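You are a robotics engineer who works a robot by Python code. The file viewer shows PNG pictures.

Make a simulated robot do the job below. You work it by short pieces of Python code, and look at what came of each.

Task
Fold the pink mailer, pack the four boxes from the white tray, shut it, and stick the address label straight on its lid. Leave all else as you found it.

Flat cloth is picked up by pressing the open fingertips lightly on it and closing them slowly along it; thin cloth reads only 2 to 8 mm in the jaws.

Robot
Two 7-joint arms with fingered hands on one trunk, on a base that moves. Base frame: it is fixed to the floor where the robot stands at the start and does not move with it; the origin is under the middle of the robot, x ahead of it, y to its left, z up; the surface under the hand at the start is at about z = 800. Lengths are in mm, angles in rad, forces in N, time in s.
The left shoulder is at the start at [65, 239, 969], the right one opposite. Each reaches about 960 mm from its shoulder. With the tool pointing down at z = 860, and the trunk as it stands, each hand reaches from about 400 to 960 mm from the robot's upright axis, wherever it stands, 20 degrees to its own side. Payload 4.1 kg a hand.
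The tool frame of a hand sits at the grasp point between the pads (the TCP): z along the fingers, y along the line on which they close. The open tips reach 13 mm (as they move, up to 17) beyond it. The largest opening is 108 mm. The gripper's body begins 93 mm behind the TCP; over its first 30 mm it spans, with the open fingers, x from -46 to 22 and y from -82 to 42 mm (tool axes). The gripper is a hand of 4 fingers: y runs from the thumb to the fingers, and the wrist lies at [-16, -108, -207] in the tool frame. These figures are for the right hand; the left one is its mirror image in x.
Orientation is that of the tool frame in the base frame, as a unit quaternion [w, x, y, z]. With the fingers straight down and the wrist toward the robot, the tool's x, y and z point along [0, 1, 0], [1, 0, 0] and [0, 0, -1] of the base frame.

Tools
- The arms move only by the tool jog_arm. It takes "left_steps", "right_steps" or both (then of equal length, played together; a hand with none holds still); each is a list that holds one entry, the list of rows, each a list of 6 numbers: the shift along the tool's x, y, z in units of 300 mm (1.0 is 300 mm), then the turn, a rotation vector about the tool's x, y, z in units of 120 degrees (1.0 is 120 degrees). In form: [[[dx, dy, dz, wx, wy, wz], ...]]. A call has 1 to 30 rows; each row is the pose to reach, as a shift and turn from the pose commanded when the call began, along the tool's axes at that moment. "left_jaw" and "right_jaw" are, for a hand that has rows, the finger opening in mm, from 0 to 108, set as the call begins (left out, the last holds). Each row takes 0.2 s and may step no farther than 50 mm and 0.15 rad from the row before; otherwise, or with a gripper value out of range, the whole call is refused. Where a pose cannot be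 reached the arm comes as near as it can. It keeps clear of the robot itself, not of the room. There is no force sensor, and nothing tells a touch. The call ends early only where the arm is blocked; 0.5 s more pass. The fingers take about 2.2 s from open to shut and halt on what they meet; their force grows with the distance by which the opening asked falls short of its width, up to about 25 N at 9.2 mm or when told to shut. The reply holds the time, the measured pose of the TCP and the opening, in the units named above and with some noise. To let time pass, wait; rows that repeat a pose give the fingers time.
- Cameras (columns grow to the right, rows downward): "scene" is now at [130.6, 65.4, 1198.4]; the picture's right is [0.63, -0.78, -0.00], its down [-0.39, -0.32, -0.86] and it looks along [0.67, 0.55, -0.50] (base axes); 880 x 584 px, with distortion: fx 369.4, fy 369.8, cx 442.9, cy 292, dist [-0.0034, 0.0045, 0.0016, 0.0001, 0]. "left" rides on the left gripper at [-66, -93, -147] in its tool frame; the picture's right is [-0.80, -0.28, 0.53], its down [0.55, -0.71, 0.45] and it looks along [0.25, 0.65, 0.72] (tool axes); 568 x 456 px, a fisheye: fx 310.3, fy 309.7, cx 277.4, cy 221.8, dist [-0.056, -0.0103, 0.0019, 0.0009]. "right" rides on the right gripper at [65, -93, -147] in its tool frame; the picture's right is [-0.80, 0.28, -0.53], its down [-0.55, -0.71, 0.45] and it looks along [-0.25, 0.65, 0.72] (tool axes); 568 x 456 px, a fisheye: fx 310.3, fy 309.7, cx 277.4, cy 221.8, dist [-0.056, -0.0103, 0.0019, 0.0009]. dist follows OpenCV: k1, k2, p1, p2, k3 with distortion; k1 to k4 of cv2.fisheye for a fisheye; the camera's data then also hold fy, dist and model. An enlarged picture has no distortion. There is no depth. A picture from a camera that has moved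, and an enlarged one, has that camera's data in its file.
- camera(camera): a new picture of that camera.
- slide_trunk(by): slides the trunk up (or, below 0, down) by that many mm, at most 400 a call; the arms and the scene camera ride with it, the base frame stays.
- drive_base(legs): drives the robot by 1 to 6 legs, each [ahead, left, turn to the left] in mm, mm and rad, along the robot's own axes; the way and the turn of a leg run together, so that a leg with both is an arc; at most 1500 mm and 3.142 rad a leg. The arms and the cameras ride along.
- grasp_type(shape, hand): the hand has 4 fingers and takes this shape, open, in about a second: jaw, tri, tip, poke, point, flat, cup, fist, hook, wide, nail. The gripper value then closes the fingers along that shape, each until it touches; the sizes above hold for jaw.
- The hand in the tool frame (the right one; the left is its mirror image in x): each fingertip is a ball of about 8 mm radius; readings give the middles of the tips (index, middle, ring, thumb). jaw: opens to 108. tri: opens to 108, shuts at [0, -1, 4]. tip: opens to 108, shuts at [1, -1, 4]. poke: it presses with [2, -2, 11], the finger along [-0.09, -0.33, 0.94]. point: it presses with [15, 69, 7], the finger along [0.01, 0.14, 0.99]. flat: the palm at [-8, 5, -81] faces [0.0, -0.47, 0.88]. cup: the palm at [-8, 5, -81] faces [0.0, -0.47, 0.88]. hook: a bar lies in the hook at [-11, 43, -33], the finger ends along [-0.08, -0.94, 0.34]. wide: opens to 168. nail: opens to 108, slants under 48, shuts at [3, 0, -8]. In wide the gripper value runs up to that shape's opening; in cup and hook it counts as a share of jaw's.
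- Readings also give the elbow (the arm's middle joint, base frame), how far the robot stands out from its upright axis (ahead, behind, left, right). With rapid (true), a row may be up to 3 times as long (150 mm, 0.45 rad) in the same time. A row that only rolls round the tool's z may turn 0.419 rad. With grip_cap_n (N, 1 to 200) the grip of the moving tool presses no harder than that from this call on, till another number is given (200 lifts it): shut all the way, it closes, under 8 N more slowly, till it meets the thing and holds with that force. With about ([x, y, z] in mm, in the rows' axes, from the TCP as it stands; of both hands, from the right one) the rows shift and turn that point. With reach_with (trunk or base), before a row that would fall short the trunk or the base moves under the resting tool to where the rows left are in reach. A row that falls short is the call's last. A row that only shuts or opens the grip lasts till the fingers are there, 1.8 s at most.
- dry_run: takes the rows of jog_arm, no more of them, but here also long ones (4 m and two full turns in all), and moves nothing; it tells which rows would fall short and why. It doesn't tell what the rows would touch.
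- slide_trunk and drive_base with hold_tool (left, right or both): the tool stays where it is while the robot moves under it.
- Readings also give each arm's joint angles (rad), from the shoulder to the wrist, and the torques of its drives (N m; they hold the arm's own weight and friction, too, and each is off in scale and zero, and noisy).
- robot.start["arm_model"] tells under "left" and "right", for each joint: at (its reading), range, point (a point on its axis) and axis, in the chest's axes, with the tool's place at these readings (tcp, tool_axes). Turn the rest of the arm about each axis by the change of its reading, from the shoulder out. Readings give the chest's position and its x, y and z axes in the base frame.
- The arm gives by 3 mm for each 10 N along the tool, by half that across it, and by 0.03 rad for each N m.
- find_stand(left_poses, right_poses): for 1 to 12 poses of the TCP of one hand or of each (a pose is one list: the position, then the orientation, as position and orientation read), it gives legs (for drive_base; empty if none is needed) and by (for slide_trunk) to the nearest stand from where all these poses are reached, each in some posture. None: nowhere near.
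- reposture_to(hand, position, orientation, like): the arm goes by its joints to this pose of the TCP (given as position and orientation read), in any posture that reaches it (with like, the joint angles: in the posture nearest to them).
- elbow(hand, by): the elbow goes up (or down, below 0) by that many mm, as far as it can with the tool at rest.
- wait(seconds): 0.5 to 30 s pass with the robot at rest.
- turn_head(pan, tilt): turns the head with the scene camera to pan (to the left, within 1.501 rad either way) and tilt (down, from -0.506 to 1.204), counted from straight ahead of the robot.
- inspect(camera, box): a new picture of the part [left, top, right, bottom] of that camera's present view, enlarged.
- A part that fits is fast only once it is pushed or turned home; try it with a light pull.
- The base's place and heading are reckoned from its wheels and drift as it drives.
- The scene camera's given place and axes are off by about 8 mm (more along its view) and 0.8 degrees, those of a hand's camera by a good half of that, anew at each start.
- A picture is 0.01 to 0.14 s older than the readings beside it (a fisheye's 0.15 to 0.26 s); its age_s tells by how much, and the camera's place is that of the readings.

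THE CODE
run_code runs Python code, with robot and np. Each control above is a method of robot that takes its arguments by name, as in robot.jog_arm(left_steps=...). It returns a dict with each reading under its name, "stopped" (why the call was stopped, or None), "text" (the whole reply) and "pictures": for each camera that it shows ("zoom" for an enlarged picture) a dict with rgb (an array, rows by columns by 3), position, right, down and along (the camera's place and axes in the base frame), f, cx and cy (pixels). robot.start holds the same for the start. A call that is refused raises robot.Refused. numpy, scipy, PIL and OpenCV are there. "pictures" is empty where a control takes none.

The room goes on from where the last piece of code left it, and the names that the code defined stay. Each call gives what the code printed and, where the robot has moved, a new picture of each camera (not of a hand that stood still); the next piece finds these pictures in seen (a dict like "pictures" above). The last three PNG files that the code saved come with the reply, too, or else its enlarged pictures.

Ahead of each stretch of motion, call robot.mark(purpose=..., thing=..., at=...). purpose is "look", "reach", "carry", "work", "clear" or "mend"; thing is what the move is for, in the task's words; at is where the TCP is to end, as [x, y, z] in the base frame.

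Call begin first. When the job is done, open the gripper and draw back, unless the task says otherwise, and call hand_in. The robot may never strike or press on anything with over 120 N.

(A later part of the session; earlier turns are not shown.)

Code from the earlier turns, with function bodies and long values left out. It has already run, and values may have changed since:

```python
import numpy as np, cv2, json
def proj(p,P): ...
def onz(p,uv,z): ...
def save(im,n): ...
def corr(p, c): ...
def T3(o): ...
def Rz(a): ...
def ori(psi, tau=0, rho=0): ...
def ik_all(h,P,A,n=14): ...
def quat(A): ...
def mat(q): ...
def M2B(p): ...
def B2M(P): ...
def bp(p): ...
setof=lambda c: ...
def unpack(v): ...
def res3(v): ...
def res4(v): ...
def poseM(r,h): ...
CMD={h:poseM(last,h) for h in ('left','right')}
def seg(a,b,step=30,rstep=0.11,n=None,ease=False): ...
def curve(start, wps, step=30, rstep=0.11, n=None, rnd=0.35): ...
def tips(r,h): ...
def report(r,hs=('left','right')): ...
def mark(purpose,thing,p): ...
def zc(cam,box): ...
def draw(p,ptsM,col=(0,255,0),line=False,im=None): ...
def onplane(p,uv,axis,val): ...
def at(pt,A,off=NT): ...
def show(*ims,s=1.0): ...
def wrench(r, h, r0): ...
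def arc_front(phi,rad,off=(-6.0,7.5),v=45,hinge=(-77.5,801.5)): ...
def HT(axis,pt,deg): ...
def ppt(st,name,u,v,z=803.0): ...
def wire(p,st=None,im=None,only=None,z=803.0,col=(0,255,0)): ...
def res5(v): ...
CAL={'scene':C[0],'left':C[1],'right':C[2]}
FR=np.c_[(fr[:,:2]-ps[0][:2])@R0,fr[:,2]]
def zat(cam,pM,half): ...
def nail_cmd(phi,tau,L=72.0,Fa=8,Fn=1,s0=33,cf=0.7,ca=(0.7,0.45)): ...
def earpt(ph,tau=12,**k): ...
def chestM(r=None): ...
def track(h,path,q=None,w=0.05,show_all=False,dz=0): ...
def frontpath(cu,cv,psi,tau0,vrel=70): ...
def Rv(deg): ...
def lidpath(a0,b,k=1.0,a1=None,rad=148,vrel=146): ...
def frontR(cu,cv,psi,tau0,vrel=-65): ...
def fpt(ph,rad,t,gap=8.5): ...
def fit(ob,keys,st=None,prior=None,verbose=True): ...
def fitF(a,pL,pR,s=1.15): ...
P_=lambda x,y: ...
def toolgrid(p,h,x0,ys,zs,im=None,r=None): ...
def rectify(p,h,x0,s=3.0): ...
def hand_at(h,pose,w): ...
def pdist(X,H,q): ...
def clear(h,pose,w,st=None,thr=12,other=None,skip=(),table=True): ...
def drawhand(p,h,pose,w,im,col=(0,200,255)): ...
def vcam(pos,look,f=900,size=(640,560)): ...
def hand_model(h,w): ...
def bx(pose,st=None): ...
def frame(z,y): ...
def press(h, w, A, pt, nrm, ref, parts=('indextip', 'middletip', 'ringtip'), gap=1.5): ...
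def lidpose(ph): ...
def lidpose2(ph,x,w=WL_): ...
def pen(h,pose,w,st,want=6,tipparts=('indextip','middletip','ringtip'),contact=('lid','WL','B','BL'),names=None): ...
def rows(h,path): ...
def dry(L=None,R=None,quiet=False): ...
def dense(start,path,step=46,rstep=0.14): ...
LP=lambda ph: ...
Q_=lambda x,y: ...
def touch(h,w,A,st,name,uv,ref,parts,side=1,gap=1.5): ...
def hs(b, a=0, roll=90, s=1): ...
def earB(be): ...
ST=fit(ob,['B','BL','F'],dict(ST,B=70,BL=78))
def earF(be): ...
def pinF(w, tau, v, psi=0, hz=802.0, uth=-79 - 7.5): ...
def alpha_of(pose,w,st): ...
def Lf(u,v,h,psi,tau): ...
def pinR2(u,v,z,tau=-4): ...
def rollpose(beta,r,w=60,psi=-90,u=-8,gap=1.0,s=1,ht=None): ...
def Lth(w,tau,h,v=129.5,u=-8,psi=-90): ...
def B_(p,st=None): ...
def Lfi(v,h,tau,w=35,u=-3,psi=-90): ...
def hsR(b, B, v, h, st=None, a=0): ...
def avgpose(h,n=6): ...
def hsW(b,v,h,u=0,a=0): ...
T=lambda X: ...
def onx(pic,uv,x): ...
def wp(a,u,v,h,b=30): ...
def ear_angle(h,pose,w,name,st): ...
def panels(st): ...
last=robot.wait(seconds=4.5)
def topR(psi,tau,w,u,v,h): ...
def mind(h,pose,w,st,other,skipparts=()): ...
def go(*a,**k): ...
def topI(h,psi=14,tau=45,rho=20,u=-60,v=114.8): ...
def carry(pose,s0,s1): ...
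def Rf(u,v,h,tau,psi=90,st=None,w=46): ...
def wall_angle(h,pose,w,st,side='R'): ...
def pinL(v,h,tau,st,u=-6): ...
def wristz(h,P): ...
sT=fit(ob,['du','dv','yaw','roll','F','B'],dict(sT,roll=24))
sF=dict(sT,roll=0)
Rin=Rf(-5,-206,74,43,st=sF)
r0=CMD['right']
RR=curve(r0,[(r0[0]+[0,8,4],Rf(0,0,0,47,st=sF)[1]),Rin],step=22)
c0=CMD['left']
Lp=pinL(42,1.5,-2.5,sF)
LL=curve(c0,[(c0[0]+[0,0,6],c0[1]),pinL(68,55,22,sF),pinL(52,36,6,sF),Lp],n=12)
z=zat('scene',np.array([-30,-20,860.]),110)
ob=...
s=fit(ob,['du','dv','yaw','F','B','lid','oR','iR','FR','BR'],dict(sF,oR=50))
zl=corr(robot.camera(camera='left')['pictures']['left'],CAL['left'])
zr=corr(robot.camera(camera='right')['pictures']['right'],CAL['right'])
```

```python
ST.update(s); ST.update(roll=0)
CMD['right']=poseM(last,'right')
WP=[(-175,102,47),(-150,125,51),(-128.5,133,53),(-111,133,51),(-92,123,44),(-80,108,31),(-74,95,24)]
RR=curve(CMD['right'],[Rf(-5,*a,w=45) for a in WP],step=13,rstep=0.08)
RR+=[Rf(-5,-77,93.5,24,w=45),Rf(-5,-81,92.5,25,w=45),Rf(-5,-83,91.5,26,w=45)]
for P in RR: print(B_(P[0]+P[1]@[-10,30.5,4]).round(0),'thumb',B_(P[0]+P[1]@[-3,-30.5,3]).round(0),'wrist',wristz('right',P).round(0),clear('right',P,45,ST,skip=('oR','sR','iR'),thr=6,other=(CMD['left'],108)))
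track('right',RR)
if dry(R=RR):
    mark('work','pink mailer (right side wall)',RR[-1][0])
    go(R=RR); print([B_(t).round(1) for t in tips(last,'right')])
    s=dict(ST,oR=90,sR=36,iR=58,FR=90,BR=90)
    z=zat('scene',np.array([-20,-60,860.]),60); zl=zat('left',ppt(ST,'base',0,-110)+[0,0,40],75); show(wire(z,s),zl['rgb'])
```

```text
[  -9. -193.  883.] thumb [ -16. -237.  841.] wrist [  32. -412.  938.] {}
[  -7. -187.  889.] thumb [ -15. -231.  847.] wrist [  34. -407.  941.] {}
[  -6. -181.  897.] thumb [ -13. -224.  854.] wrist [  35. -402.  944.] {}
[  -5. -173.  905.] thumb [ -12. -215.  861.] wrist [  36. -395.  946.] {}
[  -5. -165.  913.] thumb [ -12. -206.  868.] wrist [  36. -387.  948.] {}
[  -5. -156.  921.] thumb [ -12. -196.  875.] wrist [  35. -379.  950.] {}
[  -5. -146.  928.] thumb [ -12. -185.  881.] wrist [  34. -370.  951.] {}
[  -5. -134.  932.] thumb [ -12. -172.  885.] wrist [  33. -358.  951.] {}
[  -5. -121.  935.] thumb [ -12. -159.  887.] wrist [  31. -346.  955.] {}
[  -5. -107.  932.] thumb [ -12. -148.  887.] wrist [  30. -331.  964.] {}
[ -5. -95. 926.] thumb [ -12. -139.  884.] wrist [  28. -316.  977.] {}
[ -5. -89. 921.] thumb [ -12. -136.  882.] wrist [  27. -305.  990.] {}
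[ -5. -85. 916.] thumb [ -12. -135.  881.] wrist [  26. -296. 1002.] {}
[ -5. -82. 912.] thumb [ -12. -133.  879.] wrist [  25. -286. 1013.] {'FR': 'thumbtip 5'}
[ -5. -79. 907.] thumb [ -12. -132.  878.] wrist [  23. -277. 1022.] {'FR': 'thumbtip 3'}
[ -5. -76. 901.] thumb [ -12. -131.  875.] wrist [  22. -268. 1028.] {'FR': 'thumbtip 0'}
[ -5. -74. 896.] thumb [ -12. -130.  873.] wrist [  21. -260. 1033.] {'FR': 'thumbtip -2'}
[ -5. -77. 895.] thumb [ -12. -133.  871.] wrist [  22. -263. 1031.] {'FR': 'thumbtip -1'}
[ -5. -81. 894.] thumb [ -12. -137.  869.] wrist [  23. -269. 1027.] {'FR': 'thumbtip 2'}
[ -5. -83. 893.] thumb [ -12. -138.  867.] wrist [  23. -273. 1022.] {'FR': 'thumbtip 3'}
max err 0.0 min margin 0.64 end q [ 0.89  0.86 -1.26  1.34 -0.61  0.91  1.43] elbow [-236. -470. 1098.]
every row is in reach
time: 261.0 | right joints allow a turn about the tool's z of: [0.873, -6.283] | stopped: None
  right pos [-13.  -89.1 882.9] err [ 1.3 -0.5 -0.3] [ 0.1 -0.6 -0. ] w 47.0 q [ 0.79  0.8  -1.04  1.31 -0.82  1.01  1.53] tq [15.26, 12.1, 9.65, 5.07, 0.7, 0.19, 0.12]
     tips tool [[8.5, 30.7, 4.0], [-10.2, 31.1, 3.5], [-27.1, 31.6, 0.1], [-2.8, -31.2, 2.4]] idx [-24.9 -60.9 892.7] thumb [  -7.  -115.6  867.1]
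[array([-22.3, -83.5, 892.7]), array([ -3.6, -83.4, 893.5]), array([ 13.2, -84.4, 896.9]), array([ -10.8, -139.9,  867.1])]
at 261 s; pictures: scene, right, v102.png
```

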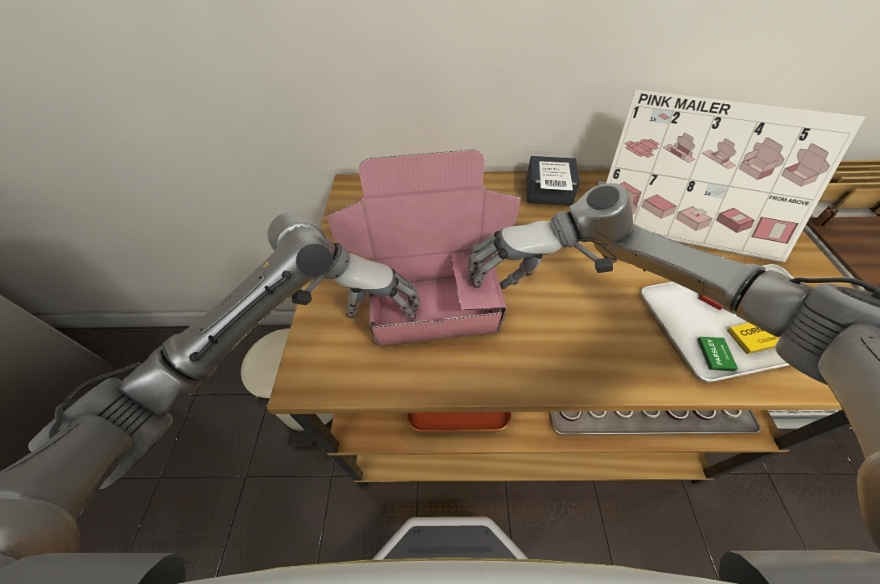

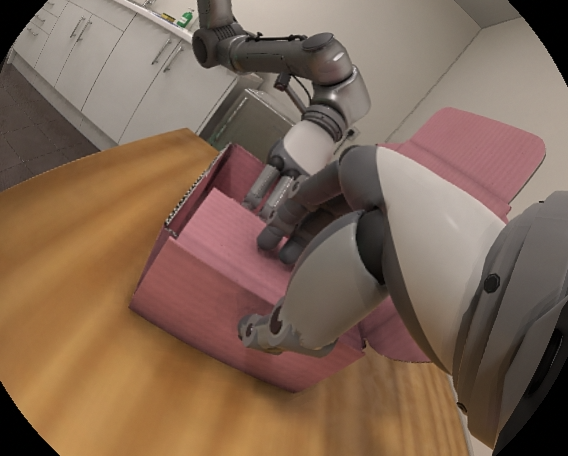

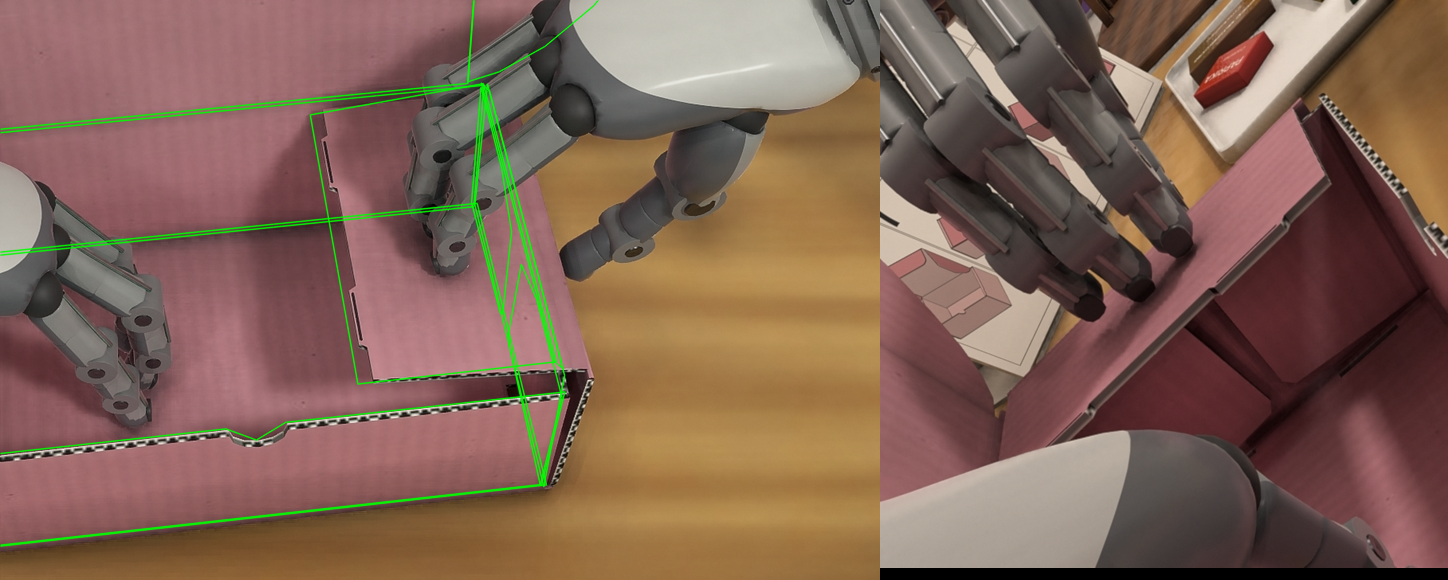

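```python
def Rth(w,tau,h,v=-130.5,u=-5):
    A=ori(90,tau); p=np.array([u,v,801.5+h])-A@np.array([-10,-w/2-8,3.]); return bx((p,A))
RR=[Rth(45,*a) for a in ((25,66,-135),(24,66,-132),(21,64,-131.5),(17,60,-131.5),(13,54,-131.5),(10,48,-131.5),(8,43,-131.3))]
mark('work','pink mailer (right side wall)',Rth(9,0,38)[0])
go(R=RR[:4]); print([B_(t).round(1) for t in tips(last,'right')])
e=(poseM(last,'right')[0]-CMD['right'][0])[2]
if e<4:
    go(R=RR[4:]); print([B_(t).round(1) for t in tips(last,'right')])
    e=(poseM(last,'right')[0]-CMD['right'][0])[2]
    if e<4:
        pd=[Rth(37,6,42,-131.3),Rth(28,4,40,-131.3),Rth(19,2,39,-131),Rth(11,0,38,-130),Rth(9,0,38,-129.5),Rth(9,0,38,-129.3)]
        go(R=pd,rj=0,grip_cap_n=14); print([B_(t).round(1) for t in tips(last,'right')])
s=dict(ST,oR=90,sR=60,iR=120,FR=90,BR=90)
z=zat('scene',np.array([-20,-60,860.]),60); zl=zat('left',ppt(ST,'base',0,-110)+[0,0,30],75); show(wire(z,s),zl['rgb'])
```

```text
time: 262.4 | right joints allow a turn about the tool's z of: [0.698, -6.283] | stopped: None
  right pos [-14.  -80.6 870.4] err [ 1.3 -0.9 -2.9] [-0.  -0.5 -0.2] w 46.7 q [ 0.87  0.81 -1.13  1.36 -0.95  0.94  1.67] tq [17.4, 12.45, 9.75, 3.46, 0.55, 0.01, 0.14]
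     tips tool [[8.5, 30.7, 4.0], [-9.4, 30.0, 2.9], [-27.1, 31.6, 0.1], [-2.8, -31.2, 2.4]] idx [-25.9 -51.2 875.4] thumb [  -7.9 -109.2  859.1]
[array([-22.2, -73.7, 875.4]), array([ -4.3, -74.8, 876.4]), array([ 13.3, -74.1, 879.8]), array([ -11. , -133.5,  859.1])]
time: 263.6 | right joints allow a turn about the tool's z of: [0.524, -6.283] | stopped: None
  right pos [-13.4 -79.9 851.2] err [ 2.2 -1.9 -0.5] [-0.1 -0.5 -0.1] w 47.2 q [ 0.96  0.8  -1.24  1.36 -1.07  0.9   1.8 ] tq [17.63, 12.1, 9.69, 1.97, 0.69, 0.02, 0.09]
     tips tool [[8.5, 30.7, 4.0], [-8.9, 32.3, 4.6], [-27.1, 31.6, 0.1], [-2.8, -31.2, 2.4]] idx [-25.3 -50.1 851.3] thumb [  -7.1 -110.   844.6]
[array([-21.5, -72.7, 851.3]), array([ -4.1, -71.1, 851.1]), array([ 14. , -72.4, 855.7]), array([ -10.2, -134.3,  844.6])]
time: 265.3 | right joints allow a turn about the tool's z of: [0.524, -6.283] | stopped: None
  right pos [-12.7 -94.6 841.3] err [ 1.1 -1.5 -1.2] [ 0.2 -0.5  0.1] w 38.5 q [ 1.03  0.81 -1.32  1.36 -1.17  0.91  1.9 ] tq [17.06, 11.48, 10.82, 1.84, 0.59, -0.09, 0.01]
     tips tool [[8.9, 32.5, 3.3], [-9.6, 32.9, 4.1], [-27.6, 30.9, -0.2], [-0.2, -17.9, 3.1]] idx [-25.3 -63.4 838. ] thumb [ -10.4 -112.4  838.2]
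[array([-23. , -85.9, 838. ]), array([ -4.5, -85.5, 837.3]), array([ 13.5, -87.4, 841.8]), array([ -13.8, -136.3,  838.2])]
at 265 s; pictures: scene, right, v103.png
```

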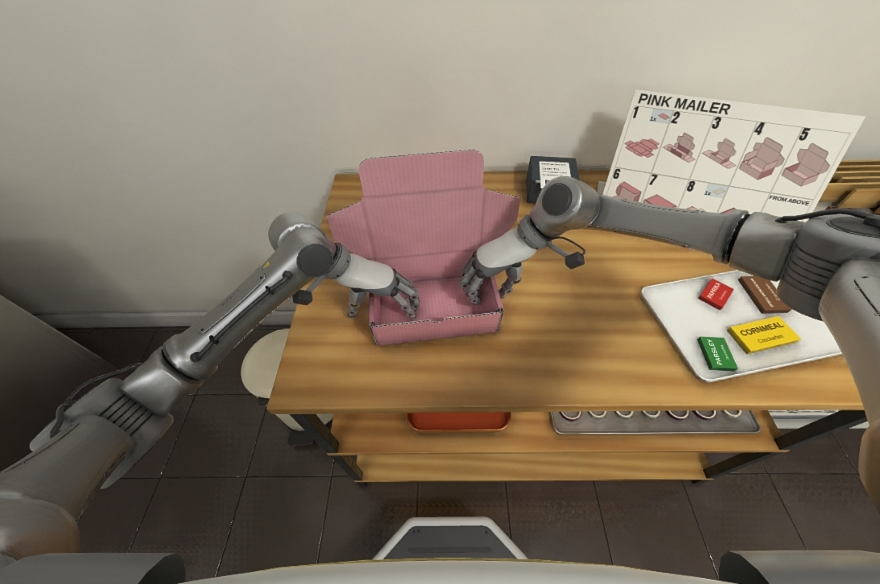

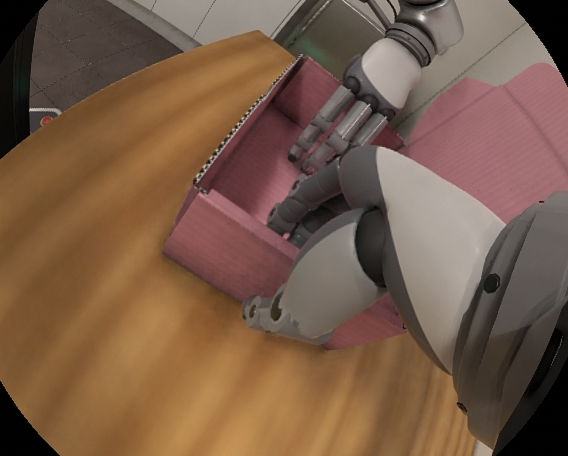

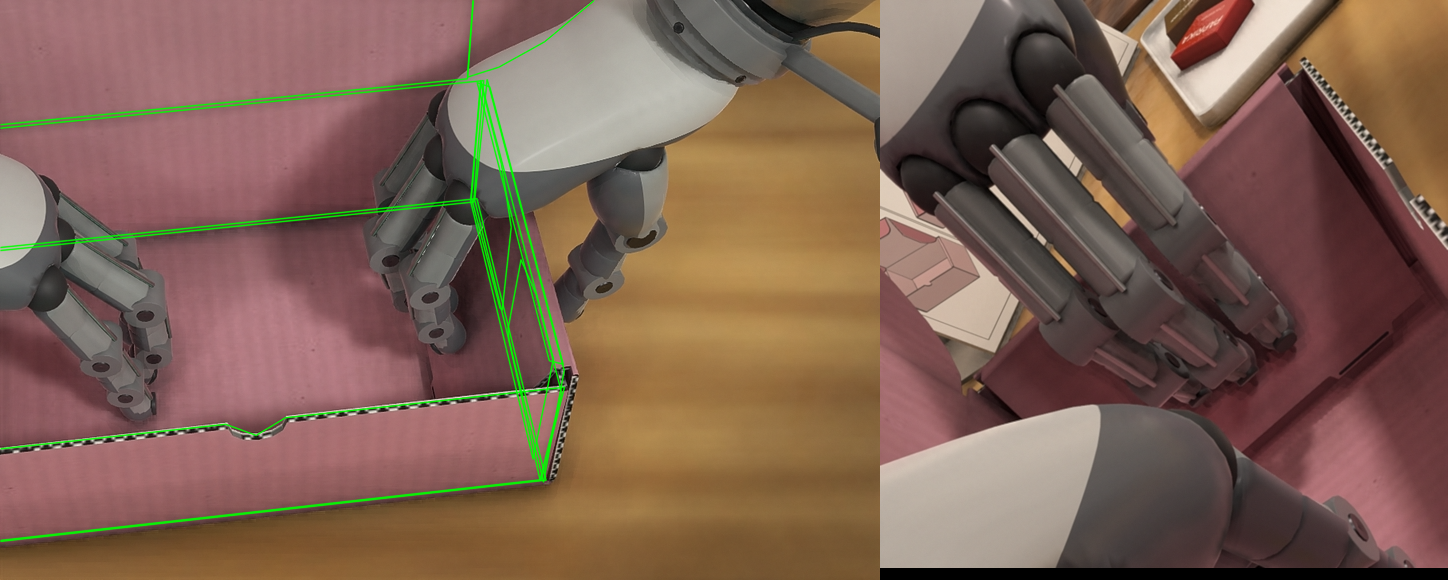

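```python
P=Rth(9,0,38,-128.6)
go(R=[P,P,P],rj=0,grip_cap_n=200); print([B_(t).round(1) for t in tips(last,'right')])
z=zat('scene',np.array([-20,-60,860.]),60); zl=zat('left',ppt(ST,'base',-20,-110)+[0,0,30],55); zr=zat('right',ppt(s,'oR',-77,-199),45); show(wire(z,s)); show(zl['rgb'],zr['rgb'])
```

```text
time: 267.6 | right joints allow a turn about the tool's z of: [0.524, -6.283] | stopped: None
  right pos [-11.  -94.6 839.6] err [ 2.9 -2.2 -2.9] [ 0.1 -0.4 -0. ] w 25.9 q [ 1.03  0.8  -1.32  1.36 -1.17  0.9   1.91] tq [19.35, 9.25, 12.13, 5.1, 1.58, -0.58, 0.18]
     tips tool [[8.5, 25.9, 4.6], [-9.2, 27.1, 2.6], [-26.4, 26.4, 0.3], [1.6, -6.0, 1.0]] idx [-22.4 -69.9 835. ] thumb [ -11.9 -100.8  838.6]
[array([-20.9, -92.7, 835. ]), array([ -3.2, -91.5, 837.1]), array([ 14. , -92.2, 839.5]), array([ -14. , -124.6,  838.6])]
at 268 s; pictures: scene, right, v104.png, v105.png
```

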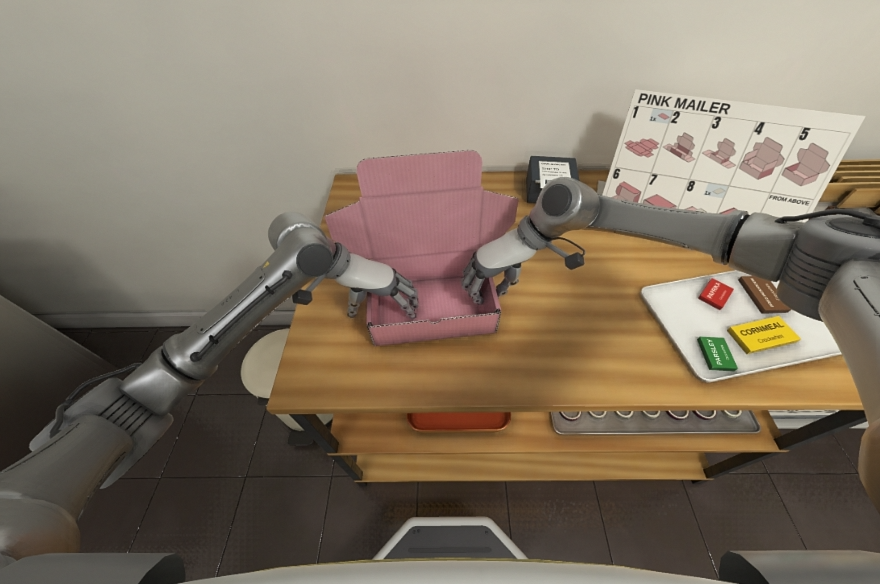

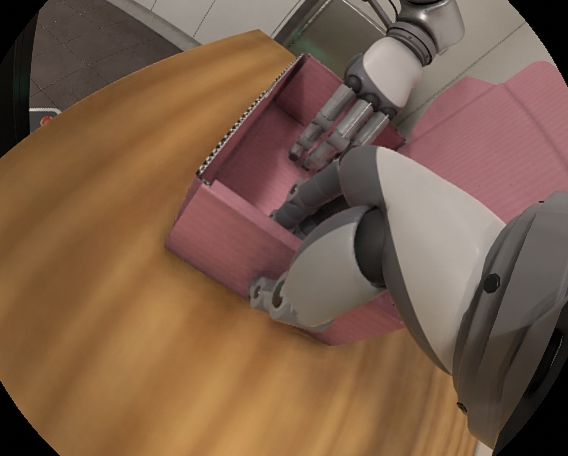

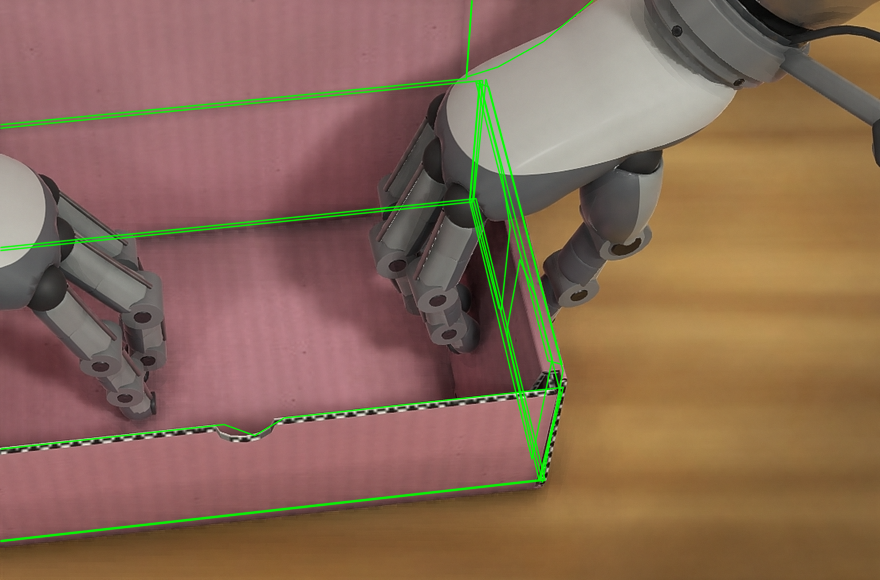

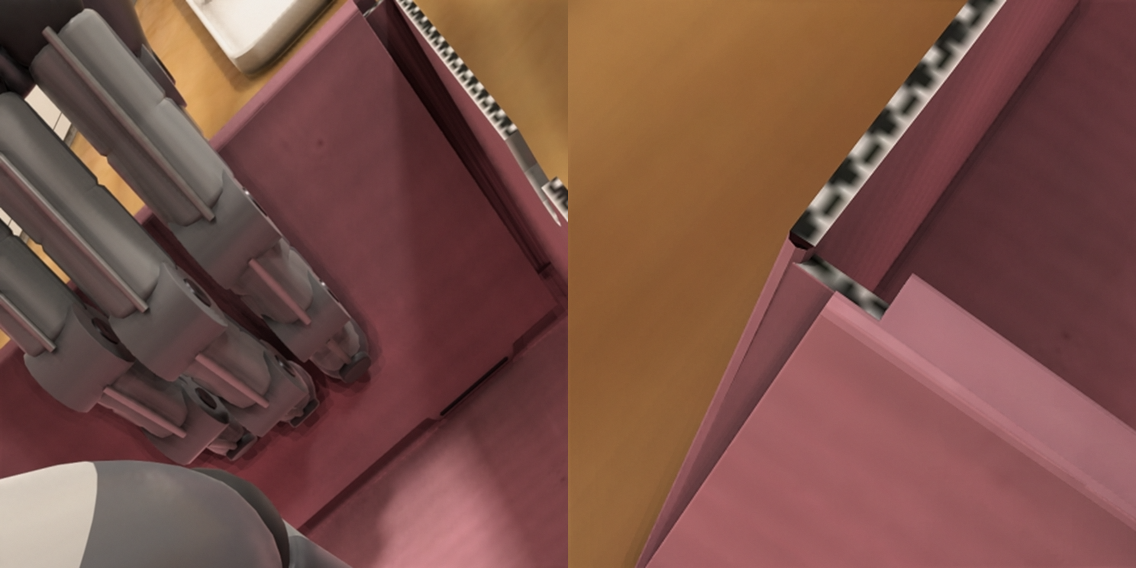

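```python
zl=zat('left',ppt(ST,'base',-40,-100),20); z=zat('scene',ppt(s,'oR',-77,-199)+[0,12,-8],13)
show(zl['rgb'],z['rgb'])
pts={'a wall top':(None,(836-568,293)),'b strip bot':(None,(884-568,318)),'c strip top':(None,(913-568,274))}
```

```text
at 269 s; pictures: v106.png
```

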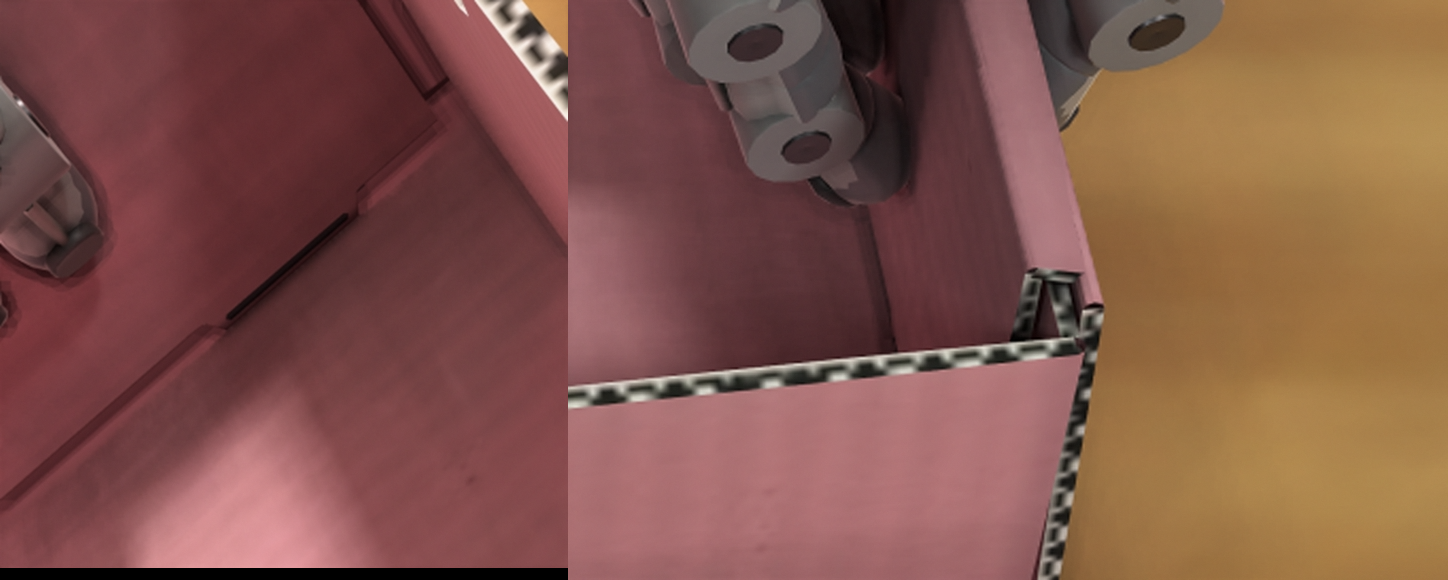

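```python
RR=[Rth(9,*a) for a in ((4,35.5,-129),(9,34,-129.5),(14,33,-130),(14,33,-130))]
go(R=RR); print([B_(t).round(1) for t in tips(last,'right')])
zl=zat('left',ppt(ST,'base',-40,-105),25); z=zat('scene',ppt(s,'oR',-77,-199)+[0,12,-8],13); show(zl['rgb'],z['rgb'])
```

```text
time: 269.9 | right joints allow a turn about the tool's z of: [0.698, -6.283] | stopped: None
  right pos [-12.4 -96.6 836.5] err [ 1.2 -1.7 -3.9] [-0.6 -0.2 -0.2] w 15.7 q [ 0.87  0.8  -1.18  1.3  -0.97  0.94  1.64] tq [19.05, 9.5, 12.59, 7.49, 2.03, 0.12, 0.2]
     tips tool [[8.5, 19.7, 3.5], [-8.8, 20.9, 3.0], [-27.5, 21.3, 0.2], [3.3, 0.5, 1.2]] idx [-23.1 -77.7 837.6] thumb [-15.8 -96.3 835.4]
[array([ -22.4, -100.4,  837.6]), array([ -5.1, -99.4, 838.5]), array([ 13.5, -99.7, 841.3]), array([ -17.3, -119.7,  835.4])]
at 270 s; pictures: scene, right, left, v107.png
```

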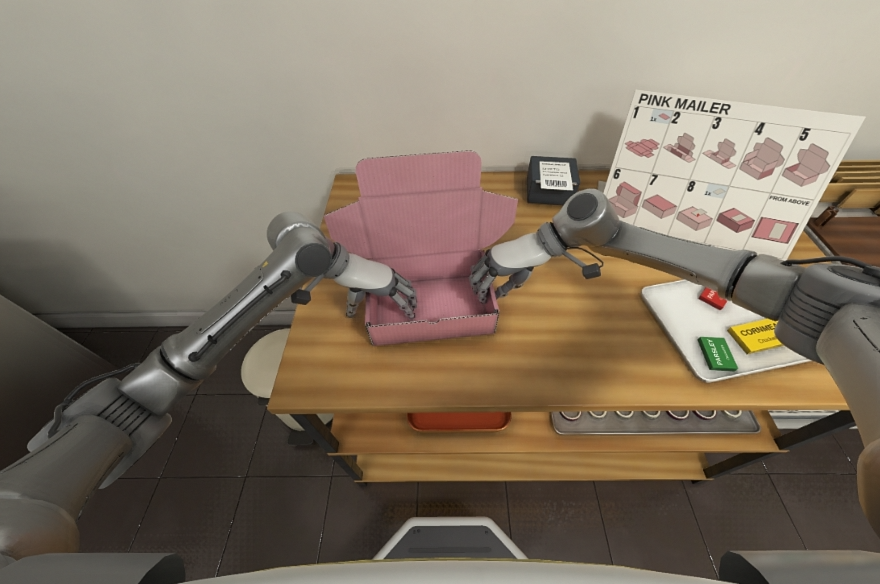

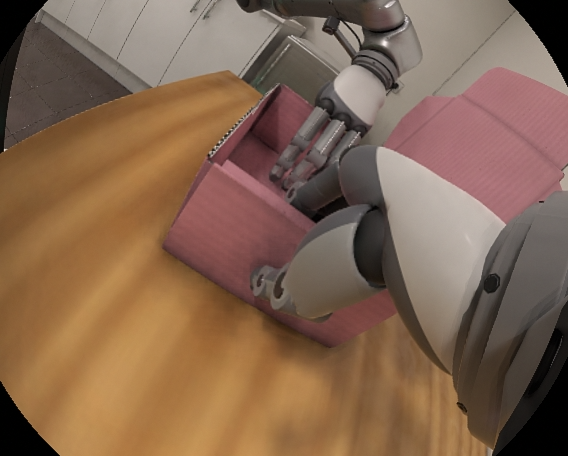

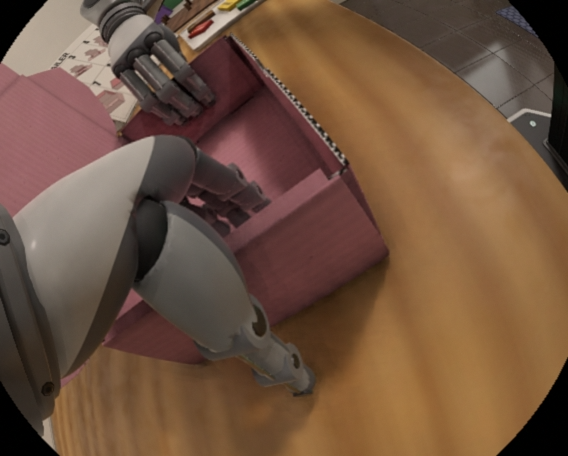

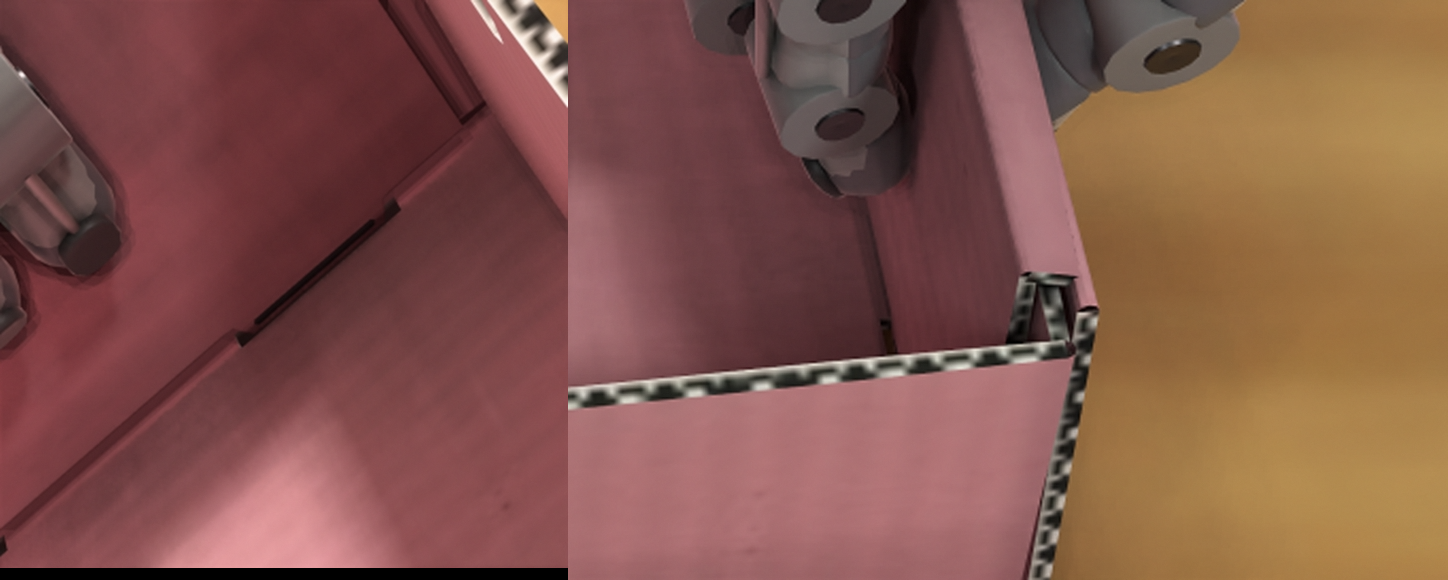

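```python
Rb=Rz(np.radians(ST['yaw'])); sh=Rb@[0,7.5,0]; ST['du']+=sh[0]; ST['dv']+=sh[1]
ST.update(oR=90,sR=85,iR=95,FR=90,BR=90)
print([B_(t).round(1) for t in tips(last,'right')])
RR=[Rth(9,*a) for a in ((10,32,-136.5),(5,31,-136),(0,30,-135.5),(0,30,-135.5))]
ITL=np.array([-9,39,4.])
def topL(h,psi=-14,tau=45,rho=-20,u=-62,v=-115.5): return bx(at([u,v,801.5+h],ori(psi,tau,rho),ITL))
c0=CMD['left']
LL=curve(c0,[(c0[0]+[-4,-4,105],c0[1]),topL(150,psi=-45,tau=25,rho=-10,u=-50,v=-20),topL(128,u=-72,v=-100),topL(102)],step=40,rstep=0.13)
for i,P in enumerate(LL): print(B_(P[0]).round(0),wristz('left',P).round(0),clear('left',P,max(62,108-10*i),ST,thr=8,other=(RR[-1],16)))
track('left',LL)
if dry(LL+[topL(72)],RR):
    mark('work','pink mailer (right tabs)',topL(88)[0])
    go(LL,RR,lj=62); print([B_(t).round(1) for t in tips(last,'right')],B_(tips(last,'left')[0]).round(1))
    zl=corr(robot.camera(camera='left')['pictures']['left'],CAL['left']); it=tips(last,'left')[0]
    zl=zat('left',it+[0,0,-12],50); zr=zat('right',it+[0,0,-12],60); ims=[]
    for pz in (zl,zr):
        im=pz['rgb'].copy()
        for dz_ in (0,-7,-14,-21):
            u,v=proj(pz,M2B(it+[0,0,dz_]))[0]; cv2.circle(im,(int(u),int(v)),4,(255,0,0),-1)
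        ims.append(im)
    show(*ims)
```

```text
[array([ -22.4, -107.9,  837.6]), array([  -5.1, -106.9,  838.5]), array([  13.5, -107.2,  841.3]), array([ -17.3, -127.2,  835.4])]
[-14. 103. 832.] [ -33.  232. 1043.] {}
[-15. 102. 858.] [ -34.  231. 1069.] {}
[-17. 100. 888.] [ -36.  230. 1099.] {}
[-23.  90. 910.] [ -51.  231. 1116.] {}
[-30.  79. 919.] [ -69.  231. 1117.] {}
[-37.  68. 923.] [ -90.  230. 1112.] {}
[-44.  56. 926.] [-112.  226. 1104.] {}
[-51.  43. 929.] [-135.  219. 1096.] {}
[-58.  30. 932.] [-159.  209. 1087.] {}
[-65.  16. 932.] [-184.  195. 1074.] {}
[-72.  -0. 931.] [-208.  176. 1058.] {}
[-78. -19. 926.] [-232.  152. 1038.] {}
[-84. -38. 919.] [-253.  124. 1015.] {}
[-89. -56. 913.] [-271.   97.  994.] {}
[-93. -72. 907.] [-287.   71.  974.] {'HAND': 'middletip-index 21'}
[-94. -88. 894.] [-293.   46.  952.] {'HAND': 'middletip-index 16'}
[-87. -99. 876.] [-285.   36.  934.] {'HAND': 'ringtip-index 5'}
max err 0.0 min margin 0.19 end q [-0.05  0.11 -0.85  1.85 -0.99 -0.52  1.26] elbow [-523.  255.  854.]
every row is in reach
time: 275.7 | left joints allow a turn about the tool's z of: [3.316, -0.524] | right joints allow a turn about the tool's z of: [0.524, -6.283] | stopped: None
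  left pos [-89.7 -75.2 873.5] err [-1.7  1.2 -2.9] [ 0.4 -0.  -0. ] w 62.5 q [ 0.02  0.19 -0.93  1.86 -1.03 -0.61  1.39] tq [9.6, -4.17, 2.67, 9.53, -0.94, 0.55, 0.3]
     tips tool [[-8.4, 38.9, 3.9], [10.3, 38.9, 4.2], [26.1, 40.1, 0.8], [4.6, -39.3, 2.2]] idx [-63.1 -88.2 900.4] thumb [-114.3  -68.2  843.2]
  right pos [-12.5 -93.3 836.7] err [ 1.4 -1.4  2.2] [ 0.3 -0.4 -0. ] w 16.1 q [ 1.03  0.8  -1.32  1.35 -1.16  0.9   1.9 ] tq [14.95, 9.27, 6.61, 1.33, -0.14, -0.54, 0.03]
     tips tool [[8.8, 18.6, 2.5], [-8.5, 19.0, 2.1], [-26.9, 18.6, -1.6], [3.2, -0.8, 1.2]] idx [-23.4 -75.8 834.2] thumb [-15.6 -94.5 835.5]
[array([ -22.5, -106. ,  834.2]), array([  -5.2, -105.6,  834.7]), array([  13.2, -106. ,  838.6]), array([ -16.9, -125.4,  835.5])] [ -63.4 -113.7  900.4]
at 276 s; pictures: scene, right, left, v108.png
```

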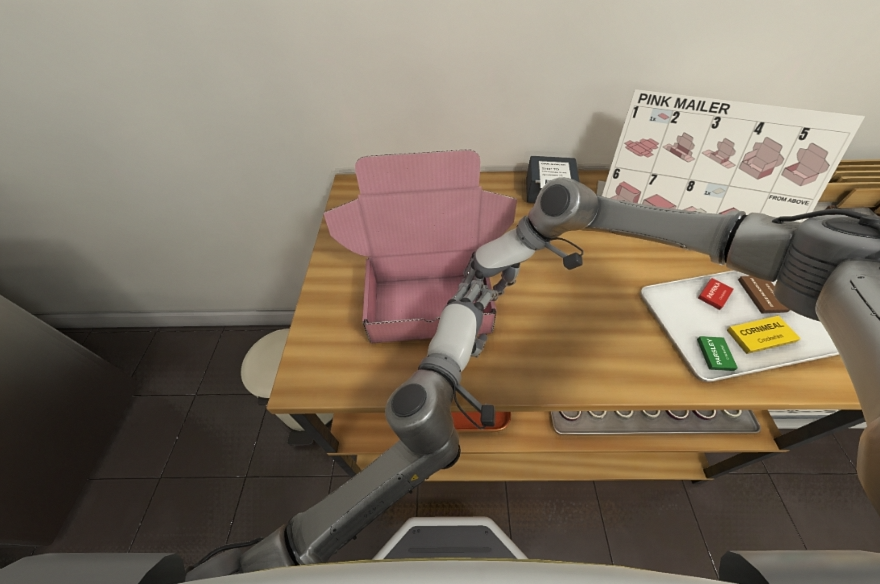

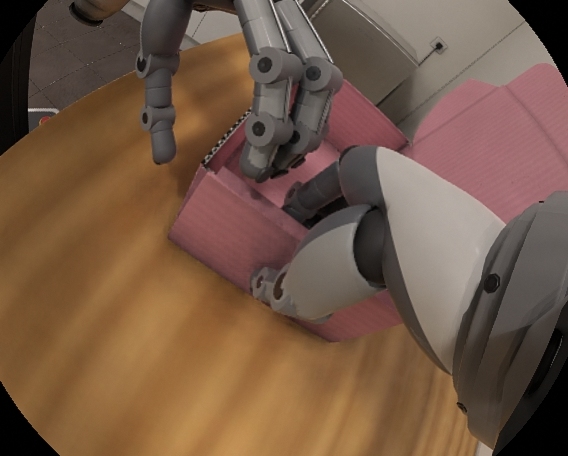

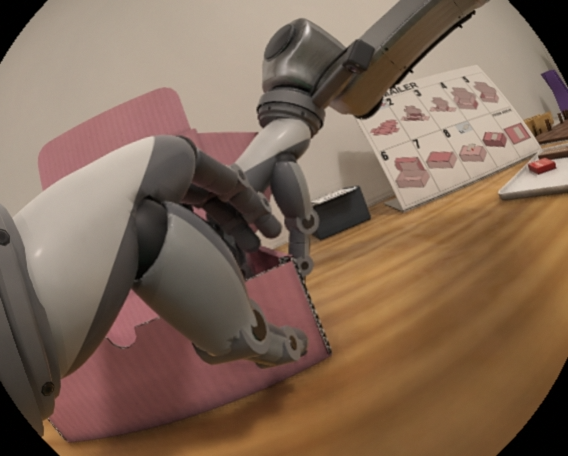

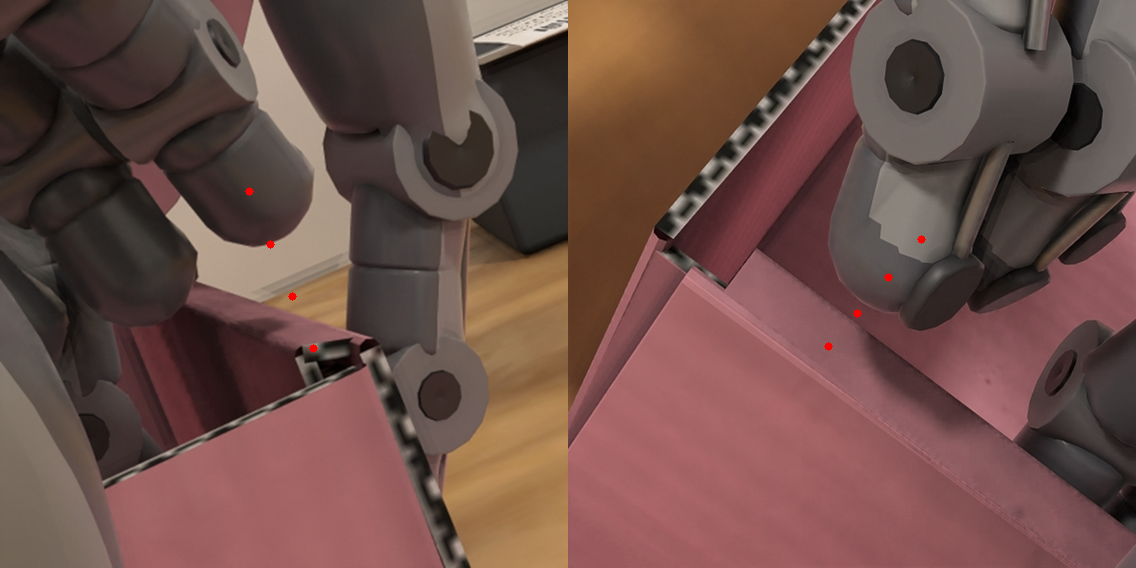

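```python
c0=CMD['left']; r0=CMD['right']
LL=[(c0[0]+[0,0,-d],c0[1]) for d in (7,13,18,23,27)]
go(LL,[r0]*5,grip_cap_n=14); print(B_(tips(last,'left')[0]).round(1),[B_(t).round(1) for t in tips(last,'right')])
zl=zat('left',tips(last,'left')[0]+[0,0,-12],50); show(zl['rgb'])
```

```text
time: 277.2 | left joints allow a turn about the tool's z of: [3.491, -0.698] | right joints allow a turn about the tool's z of: [0.524, -6.283] | stopped: None
  left pos [-89.2 -75.1 853.3] err [-1.1  1.3  3.9] [-0.2 -1.   0. ] w 65.4 q [ 0.03  0.22 -0.93  1.78 -1.17 -0.57  1.58] tq [3.63, 0.57, 2.86, 1.18, 0.54, -0.46, -0.12]
     tips tool [[-10.0, 44.7, 3.8], [10.3, 38.9, 4.2], [26.1, 40.1, 0.8], [4.6, -39.3, 2.2]] idx [-59.6 -89.7 885.4] thumb [-113.2  -68.5  822.5]
  right pos [-12.7 -93.3 836.2] err [ 1.3 -1.5  1.7] [ 0.2 -0.4 -0. ] w 15.3 q [ 1.03  0.8  -1.32  1.35 -1.16  0.9   1.9 ] tq [15.84, 8.71, 6.76, 2.79, 0.16, -0.21, -0.04]
     tips tool [[9.3, 19.9, 3.9], [-9.9, 20.5, 2.1], [-26.7, 19.8, -1.5], [2.1, -1.0, 0.7]] idx [-24.1 -74.6 832.3] thumb [-14.6 -94.6 835.5]
[ -60.1 -115.6  885.4] [array([ -23.1, -104.7,  832.3]), array([  -3.9, -104.1,  834.2]), array([  12.8, -104.8,  837.9]), array([ -16. , -125.6,  835.5])]
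at 277 s; pictures: scene, left, v109.png
```

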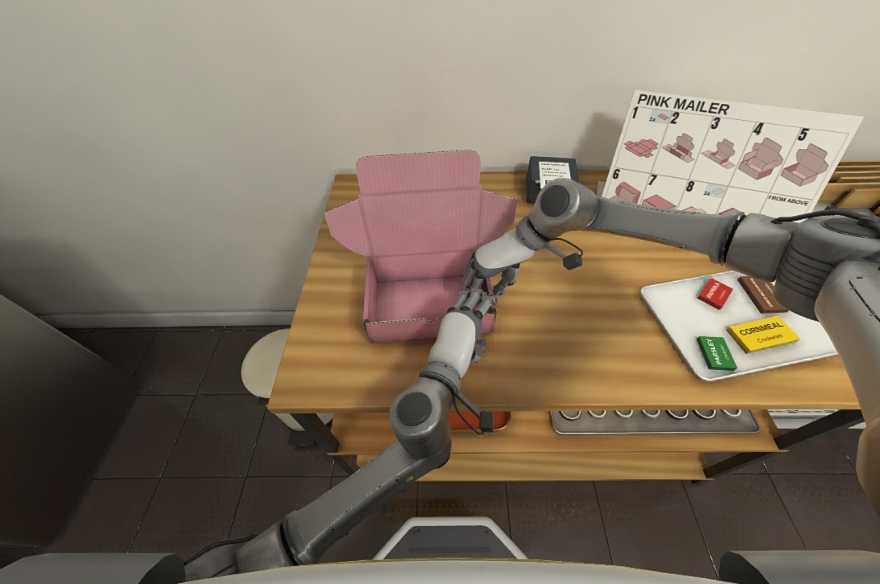

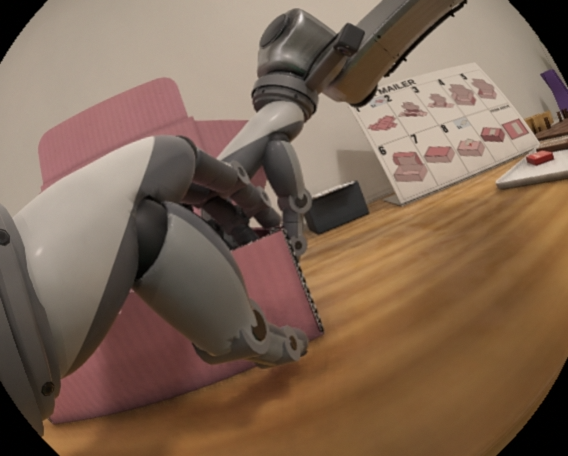

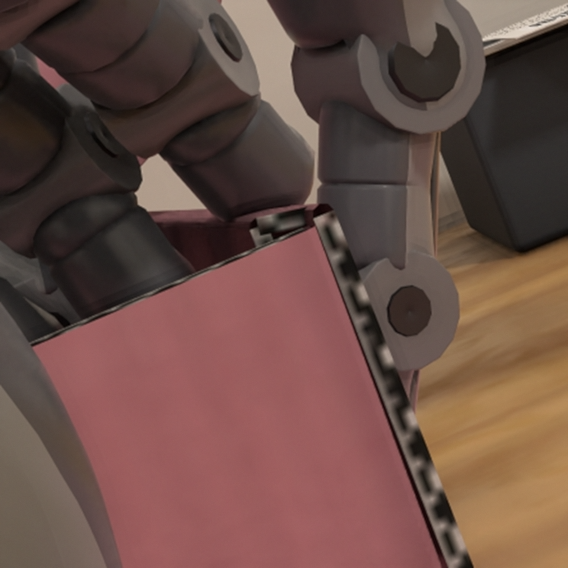

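```python
zt=zc('scene',[680,265,820,380]); 
save(cv2.resize(zt['rgb'],None,fx=1.6,fy=1.6,interpolation=cv2.INTER_CUBIC),'tray.png'); print(zt['rgb'].shape)
print(np.array(FR[:12]).round(1) if 'FR' in globals() else None)
```

```text
(580, 880, 3)
[[-180.3 -499.5  815.9]
 [-116.3 -504.8  815.8]
 [-120.  -547.7  816.8]
 [-183.7 -543.6  816.3]
 [ -96.7 -569.   818.8]
 [ -71.4 -675.   819.4]
 [-123.4 -687.4  818.9]
 [-148.8 -582.4  817.9]
 [ -57.6 -657.2  817.8]
 [  30.9 -653.4  817.3]
 [  34.2 -706.8  817.5]
 [ -54.7 -711.4  817.2]]
at 277 s; pictures: tray.png
```

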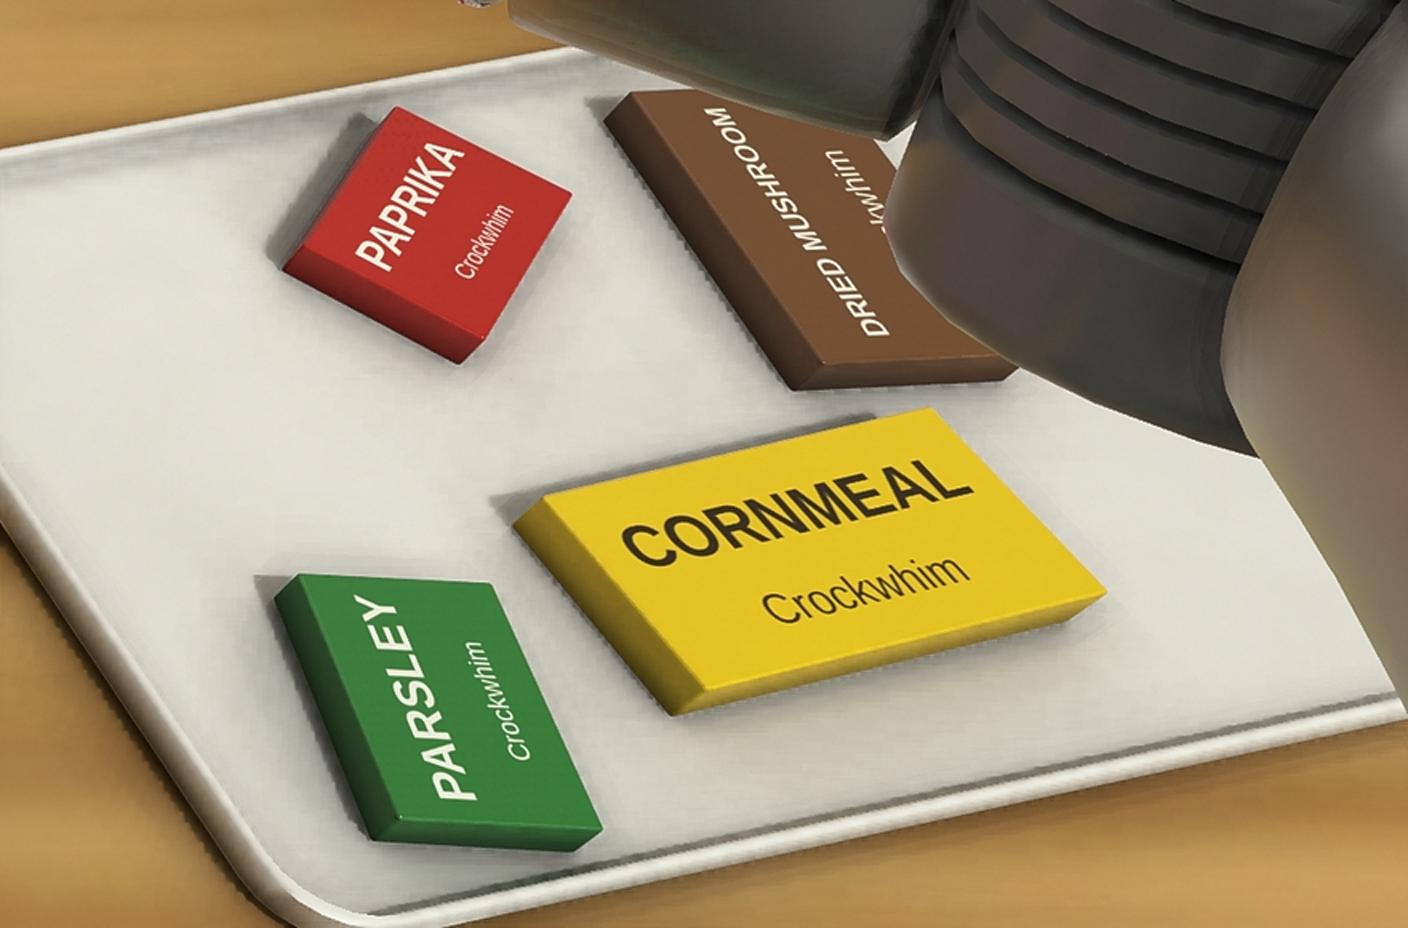

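```python
def item(pic,tops,bots,sc=1.6,zf=803.0):
    f=lambda q:(q[0]/sc,q[1]/sc)
    hs_=[]
    for i,b in bots:
        Bm=B2M(onz(pic,f(b),zf)); zs=np.arange(806,830,0.25); d=[np.linalg.norm((B2M(onz(pic,f(tops[i]),z_))-Bm)[:2]) for z_ in zs]; hs_.append(zs[int(np.argmin(d))])
    zt_=float(np.mean(hs_)); T=np.array([B2M(onz(pic,f(t),zt_)) for t in tops])
    if len(T)==3: T=np.vstack([T,T[0]+T[2]-T[1]])
    a=(T[1]-T[0]+T[2]-T[3])/2; b=(T[3]-T[0]+T[2]-T[1])/2
    if np.linalg.norm(a)<np.linalg.norm(b): a,b=b,a
    d=dict(c=T.mean(0),L=np.linalg.norm(a),W=np.linalg.norm(b),ang=np.degrees(np.arctan2(a[1],a[0])),ang2=np.degrees(np.arctan2(b[1],b[0])),top=zt_,T=T)
    print({k:np.round(v,1) for k,v in d.items() if k!='T'},hs_); return d
IT_={}
IT_['cornmeal']=item(zt,[(545,496),(931,407),(1106,591),(703,691)],[(0,(513,523)),(3,(671,715)),(2,(1068,621))])
IT_['parsley']=item(zt,[(300,574),(492,584),(602,829),(399,818)],[(0,(274,598)),(3,(371,840)),(2,(573,851))])
IT_['paprika']=item(zt,[(397,107),(572,193),(484,338),(302,247)],[(3,(282,270)),(2,(460,364))])
IT_['mushroom']=item(zt,[(632,92),(824,364),(1033,355)],[(0,(604,121)),(1,(792,390))])
for uv in ((0,480),(270,880),(380,925),(1405,710)): print('rim',B2M(onz(zt,(uv[0]/1.6,uv[1]/1.6),814)).round(0))
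```

```text
{'c': array([ -93.5, -616.6,  815.5]), 'L': np.float64(109.9), 'W': np.float64(54.4), 'ang': np.float64(-76.9), 'ang2': np.float64(-168.1), 'top': np.float64(815.5)} [np.float64(815.75), np.float64(814.75), np.float64(816.0)]
{'c': array([-133. , -510. ,  814.2]), 'L': np.float64(64.1), 'W': np.float64(44.1), 'ang': np.float64(175.3), 'ang2': np.float64(-94.4), 'top': np.float64(814.2)} [np.float64(814.5), np.float64(814.25), np.float64(814.0)]
{'c': array([   7.4, -572.7,  813.5]), 'L': np.float64(64.6), 'W': np.float64(44.3), 'ang': np.float64(135.9), 'ang2': np.float64(-132.5), 'top': np.float64(813.5)} [np.float64(813.0), np.float64(814.0)]
{'c': array([   4.6, -670.5,  815. ]), 'L': np.float64(89.6), 'W': np.float64(53.0), 'ang': np.float64(-177.8), 'ang2': np.float64(-88.0), 'top': np.float64(815.0)} [np.float64(815.25), np.float64(814.75)]
rim [ -72. -429.  814.]
rim [-178. -450.  814.]
rim [-189. -470.  814.]
rim [-139. -727.  814.]
at 277 s; pictures: none, as the robot has not moved
```

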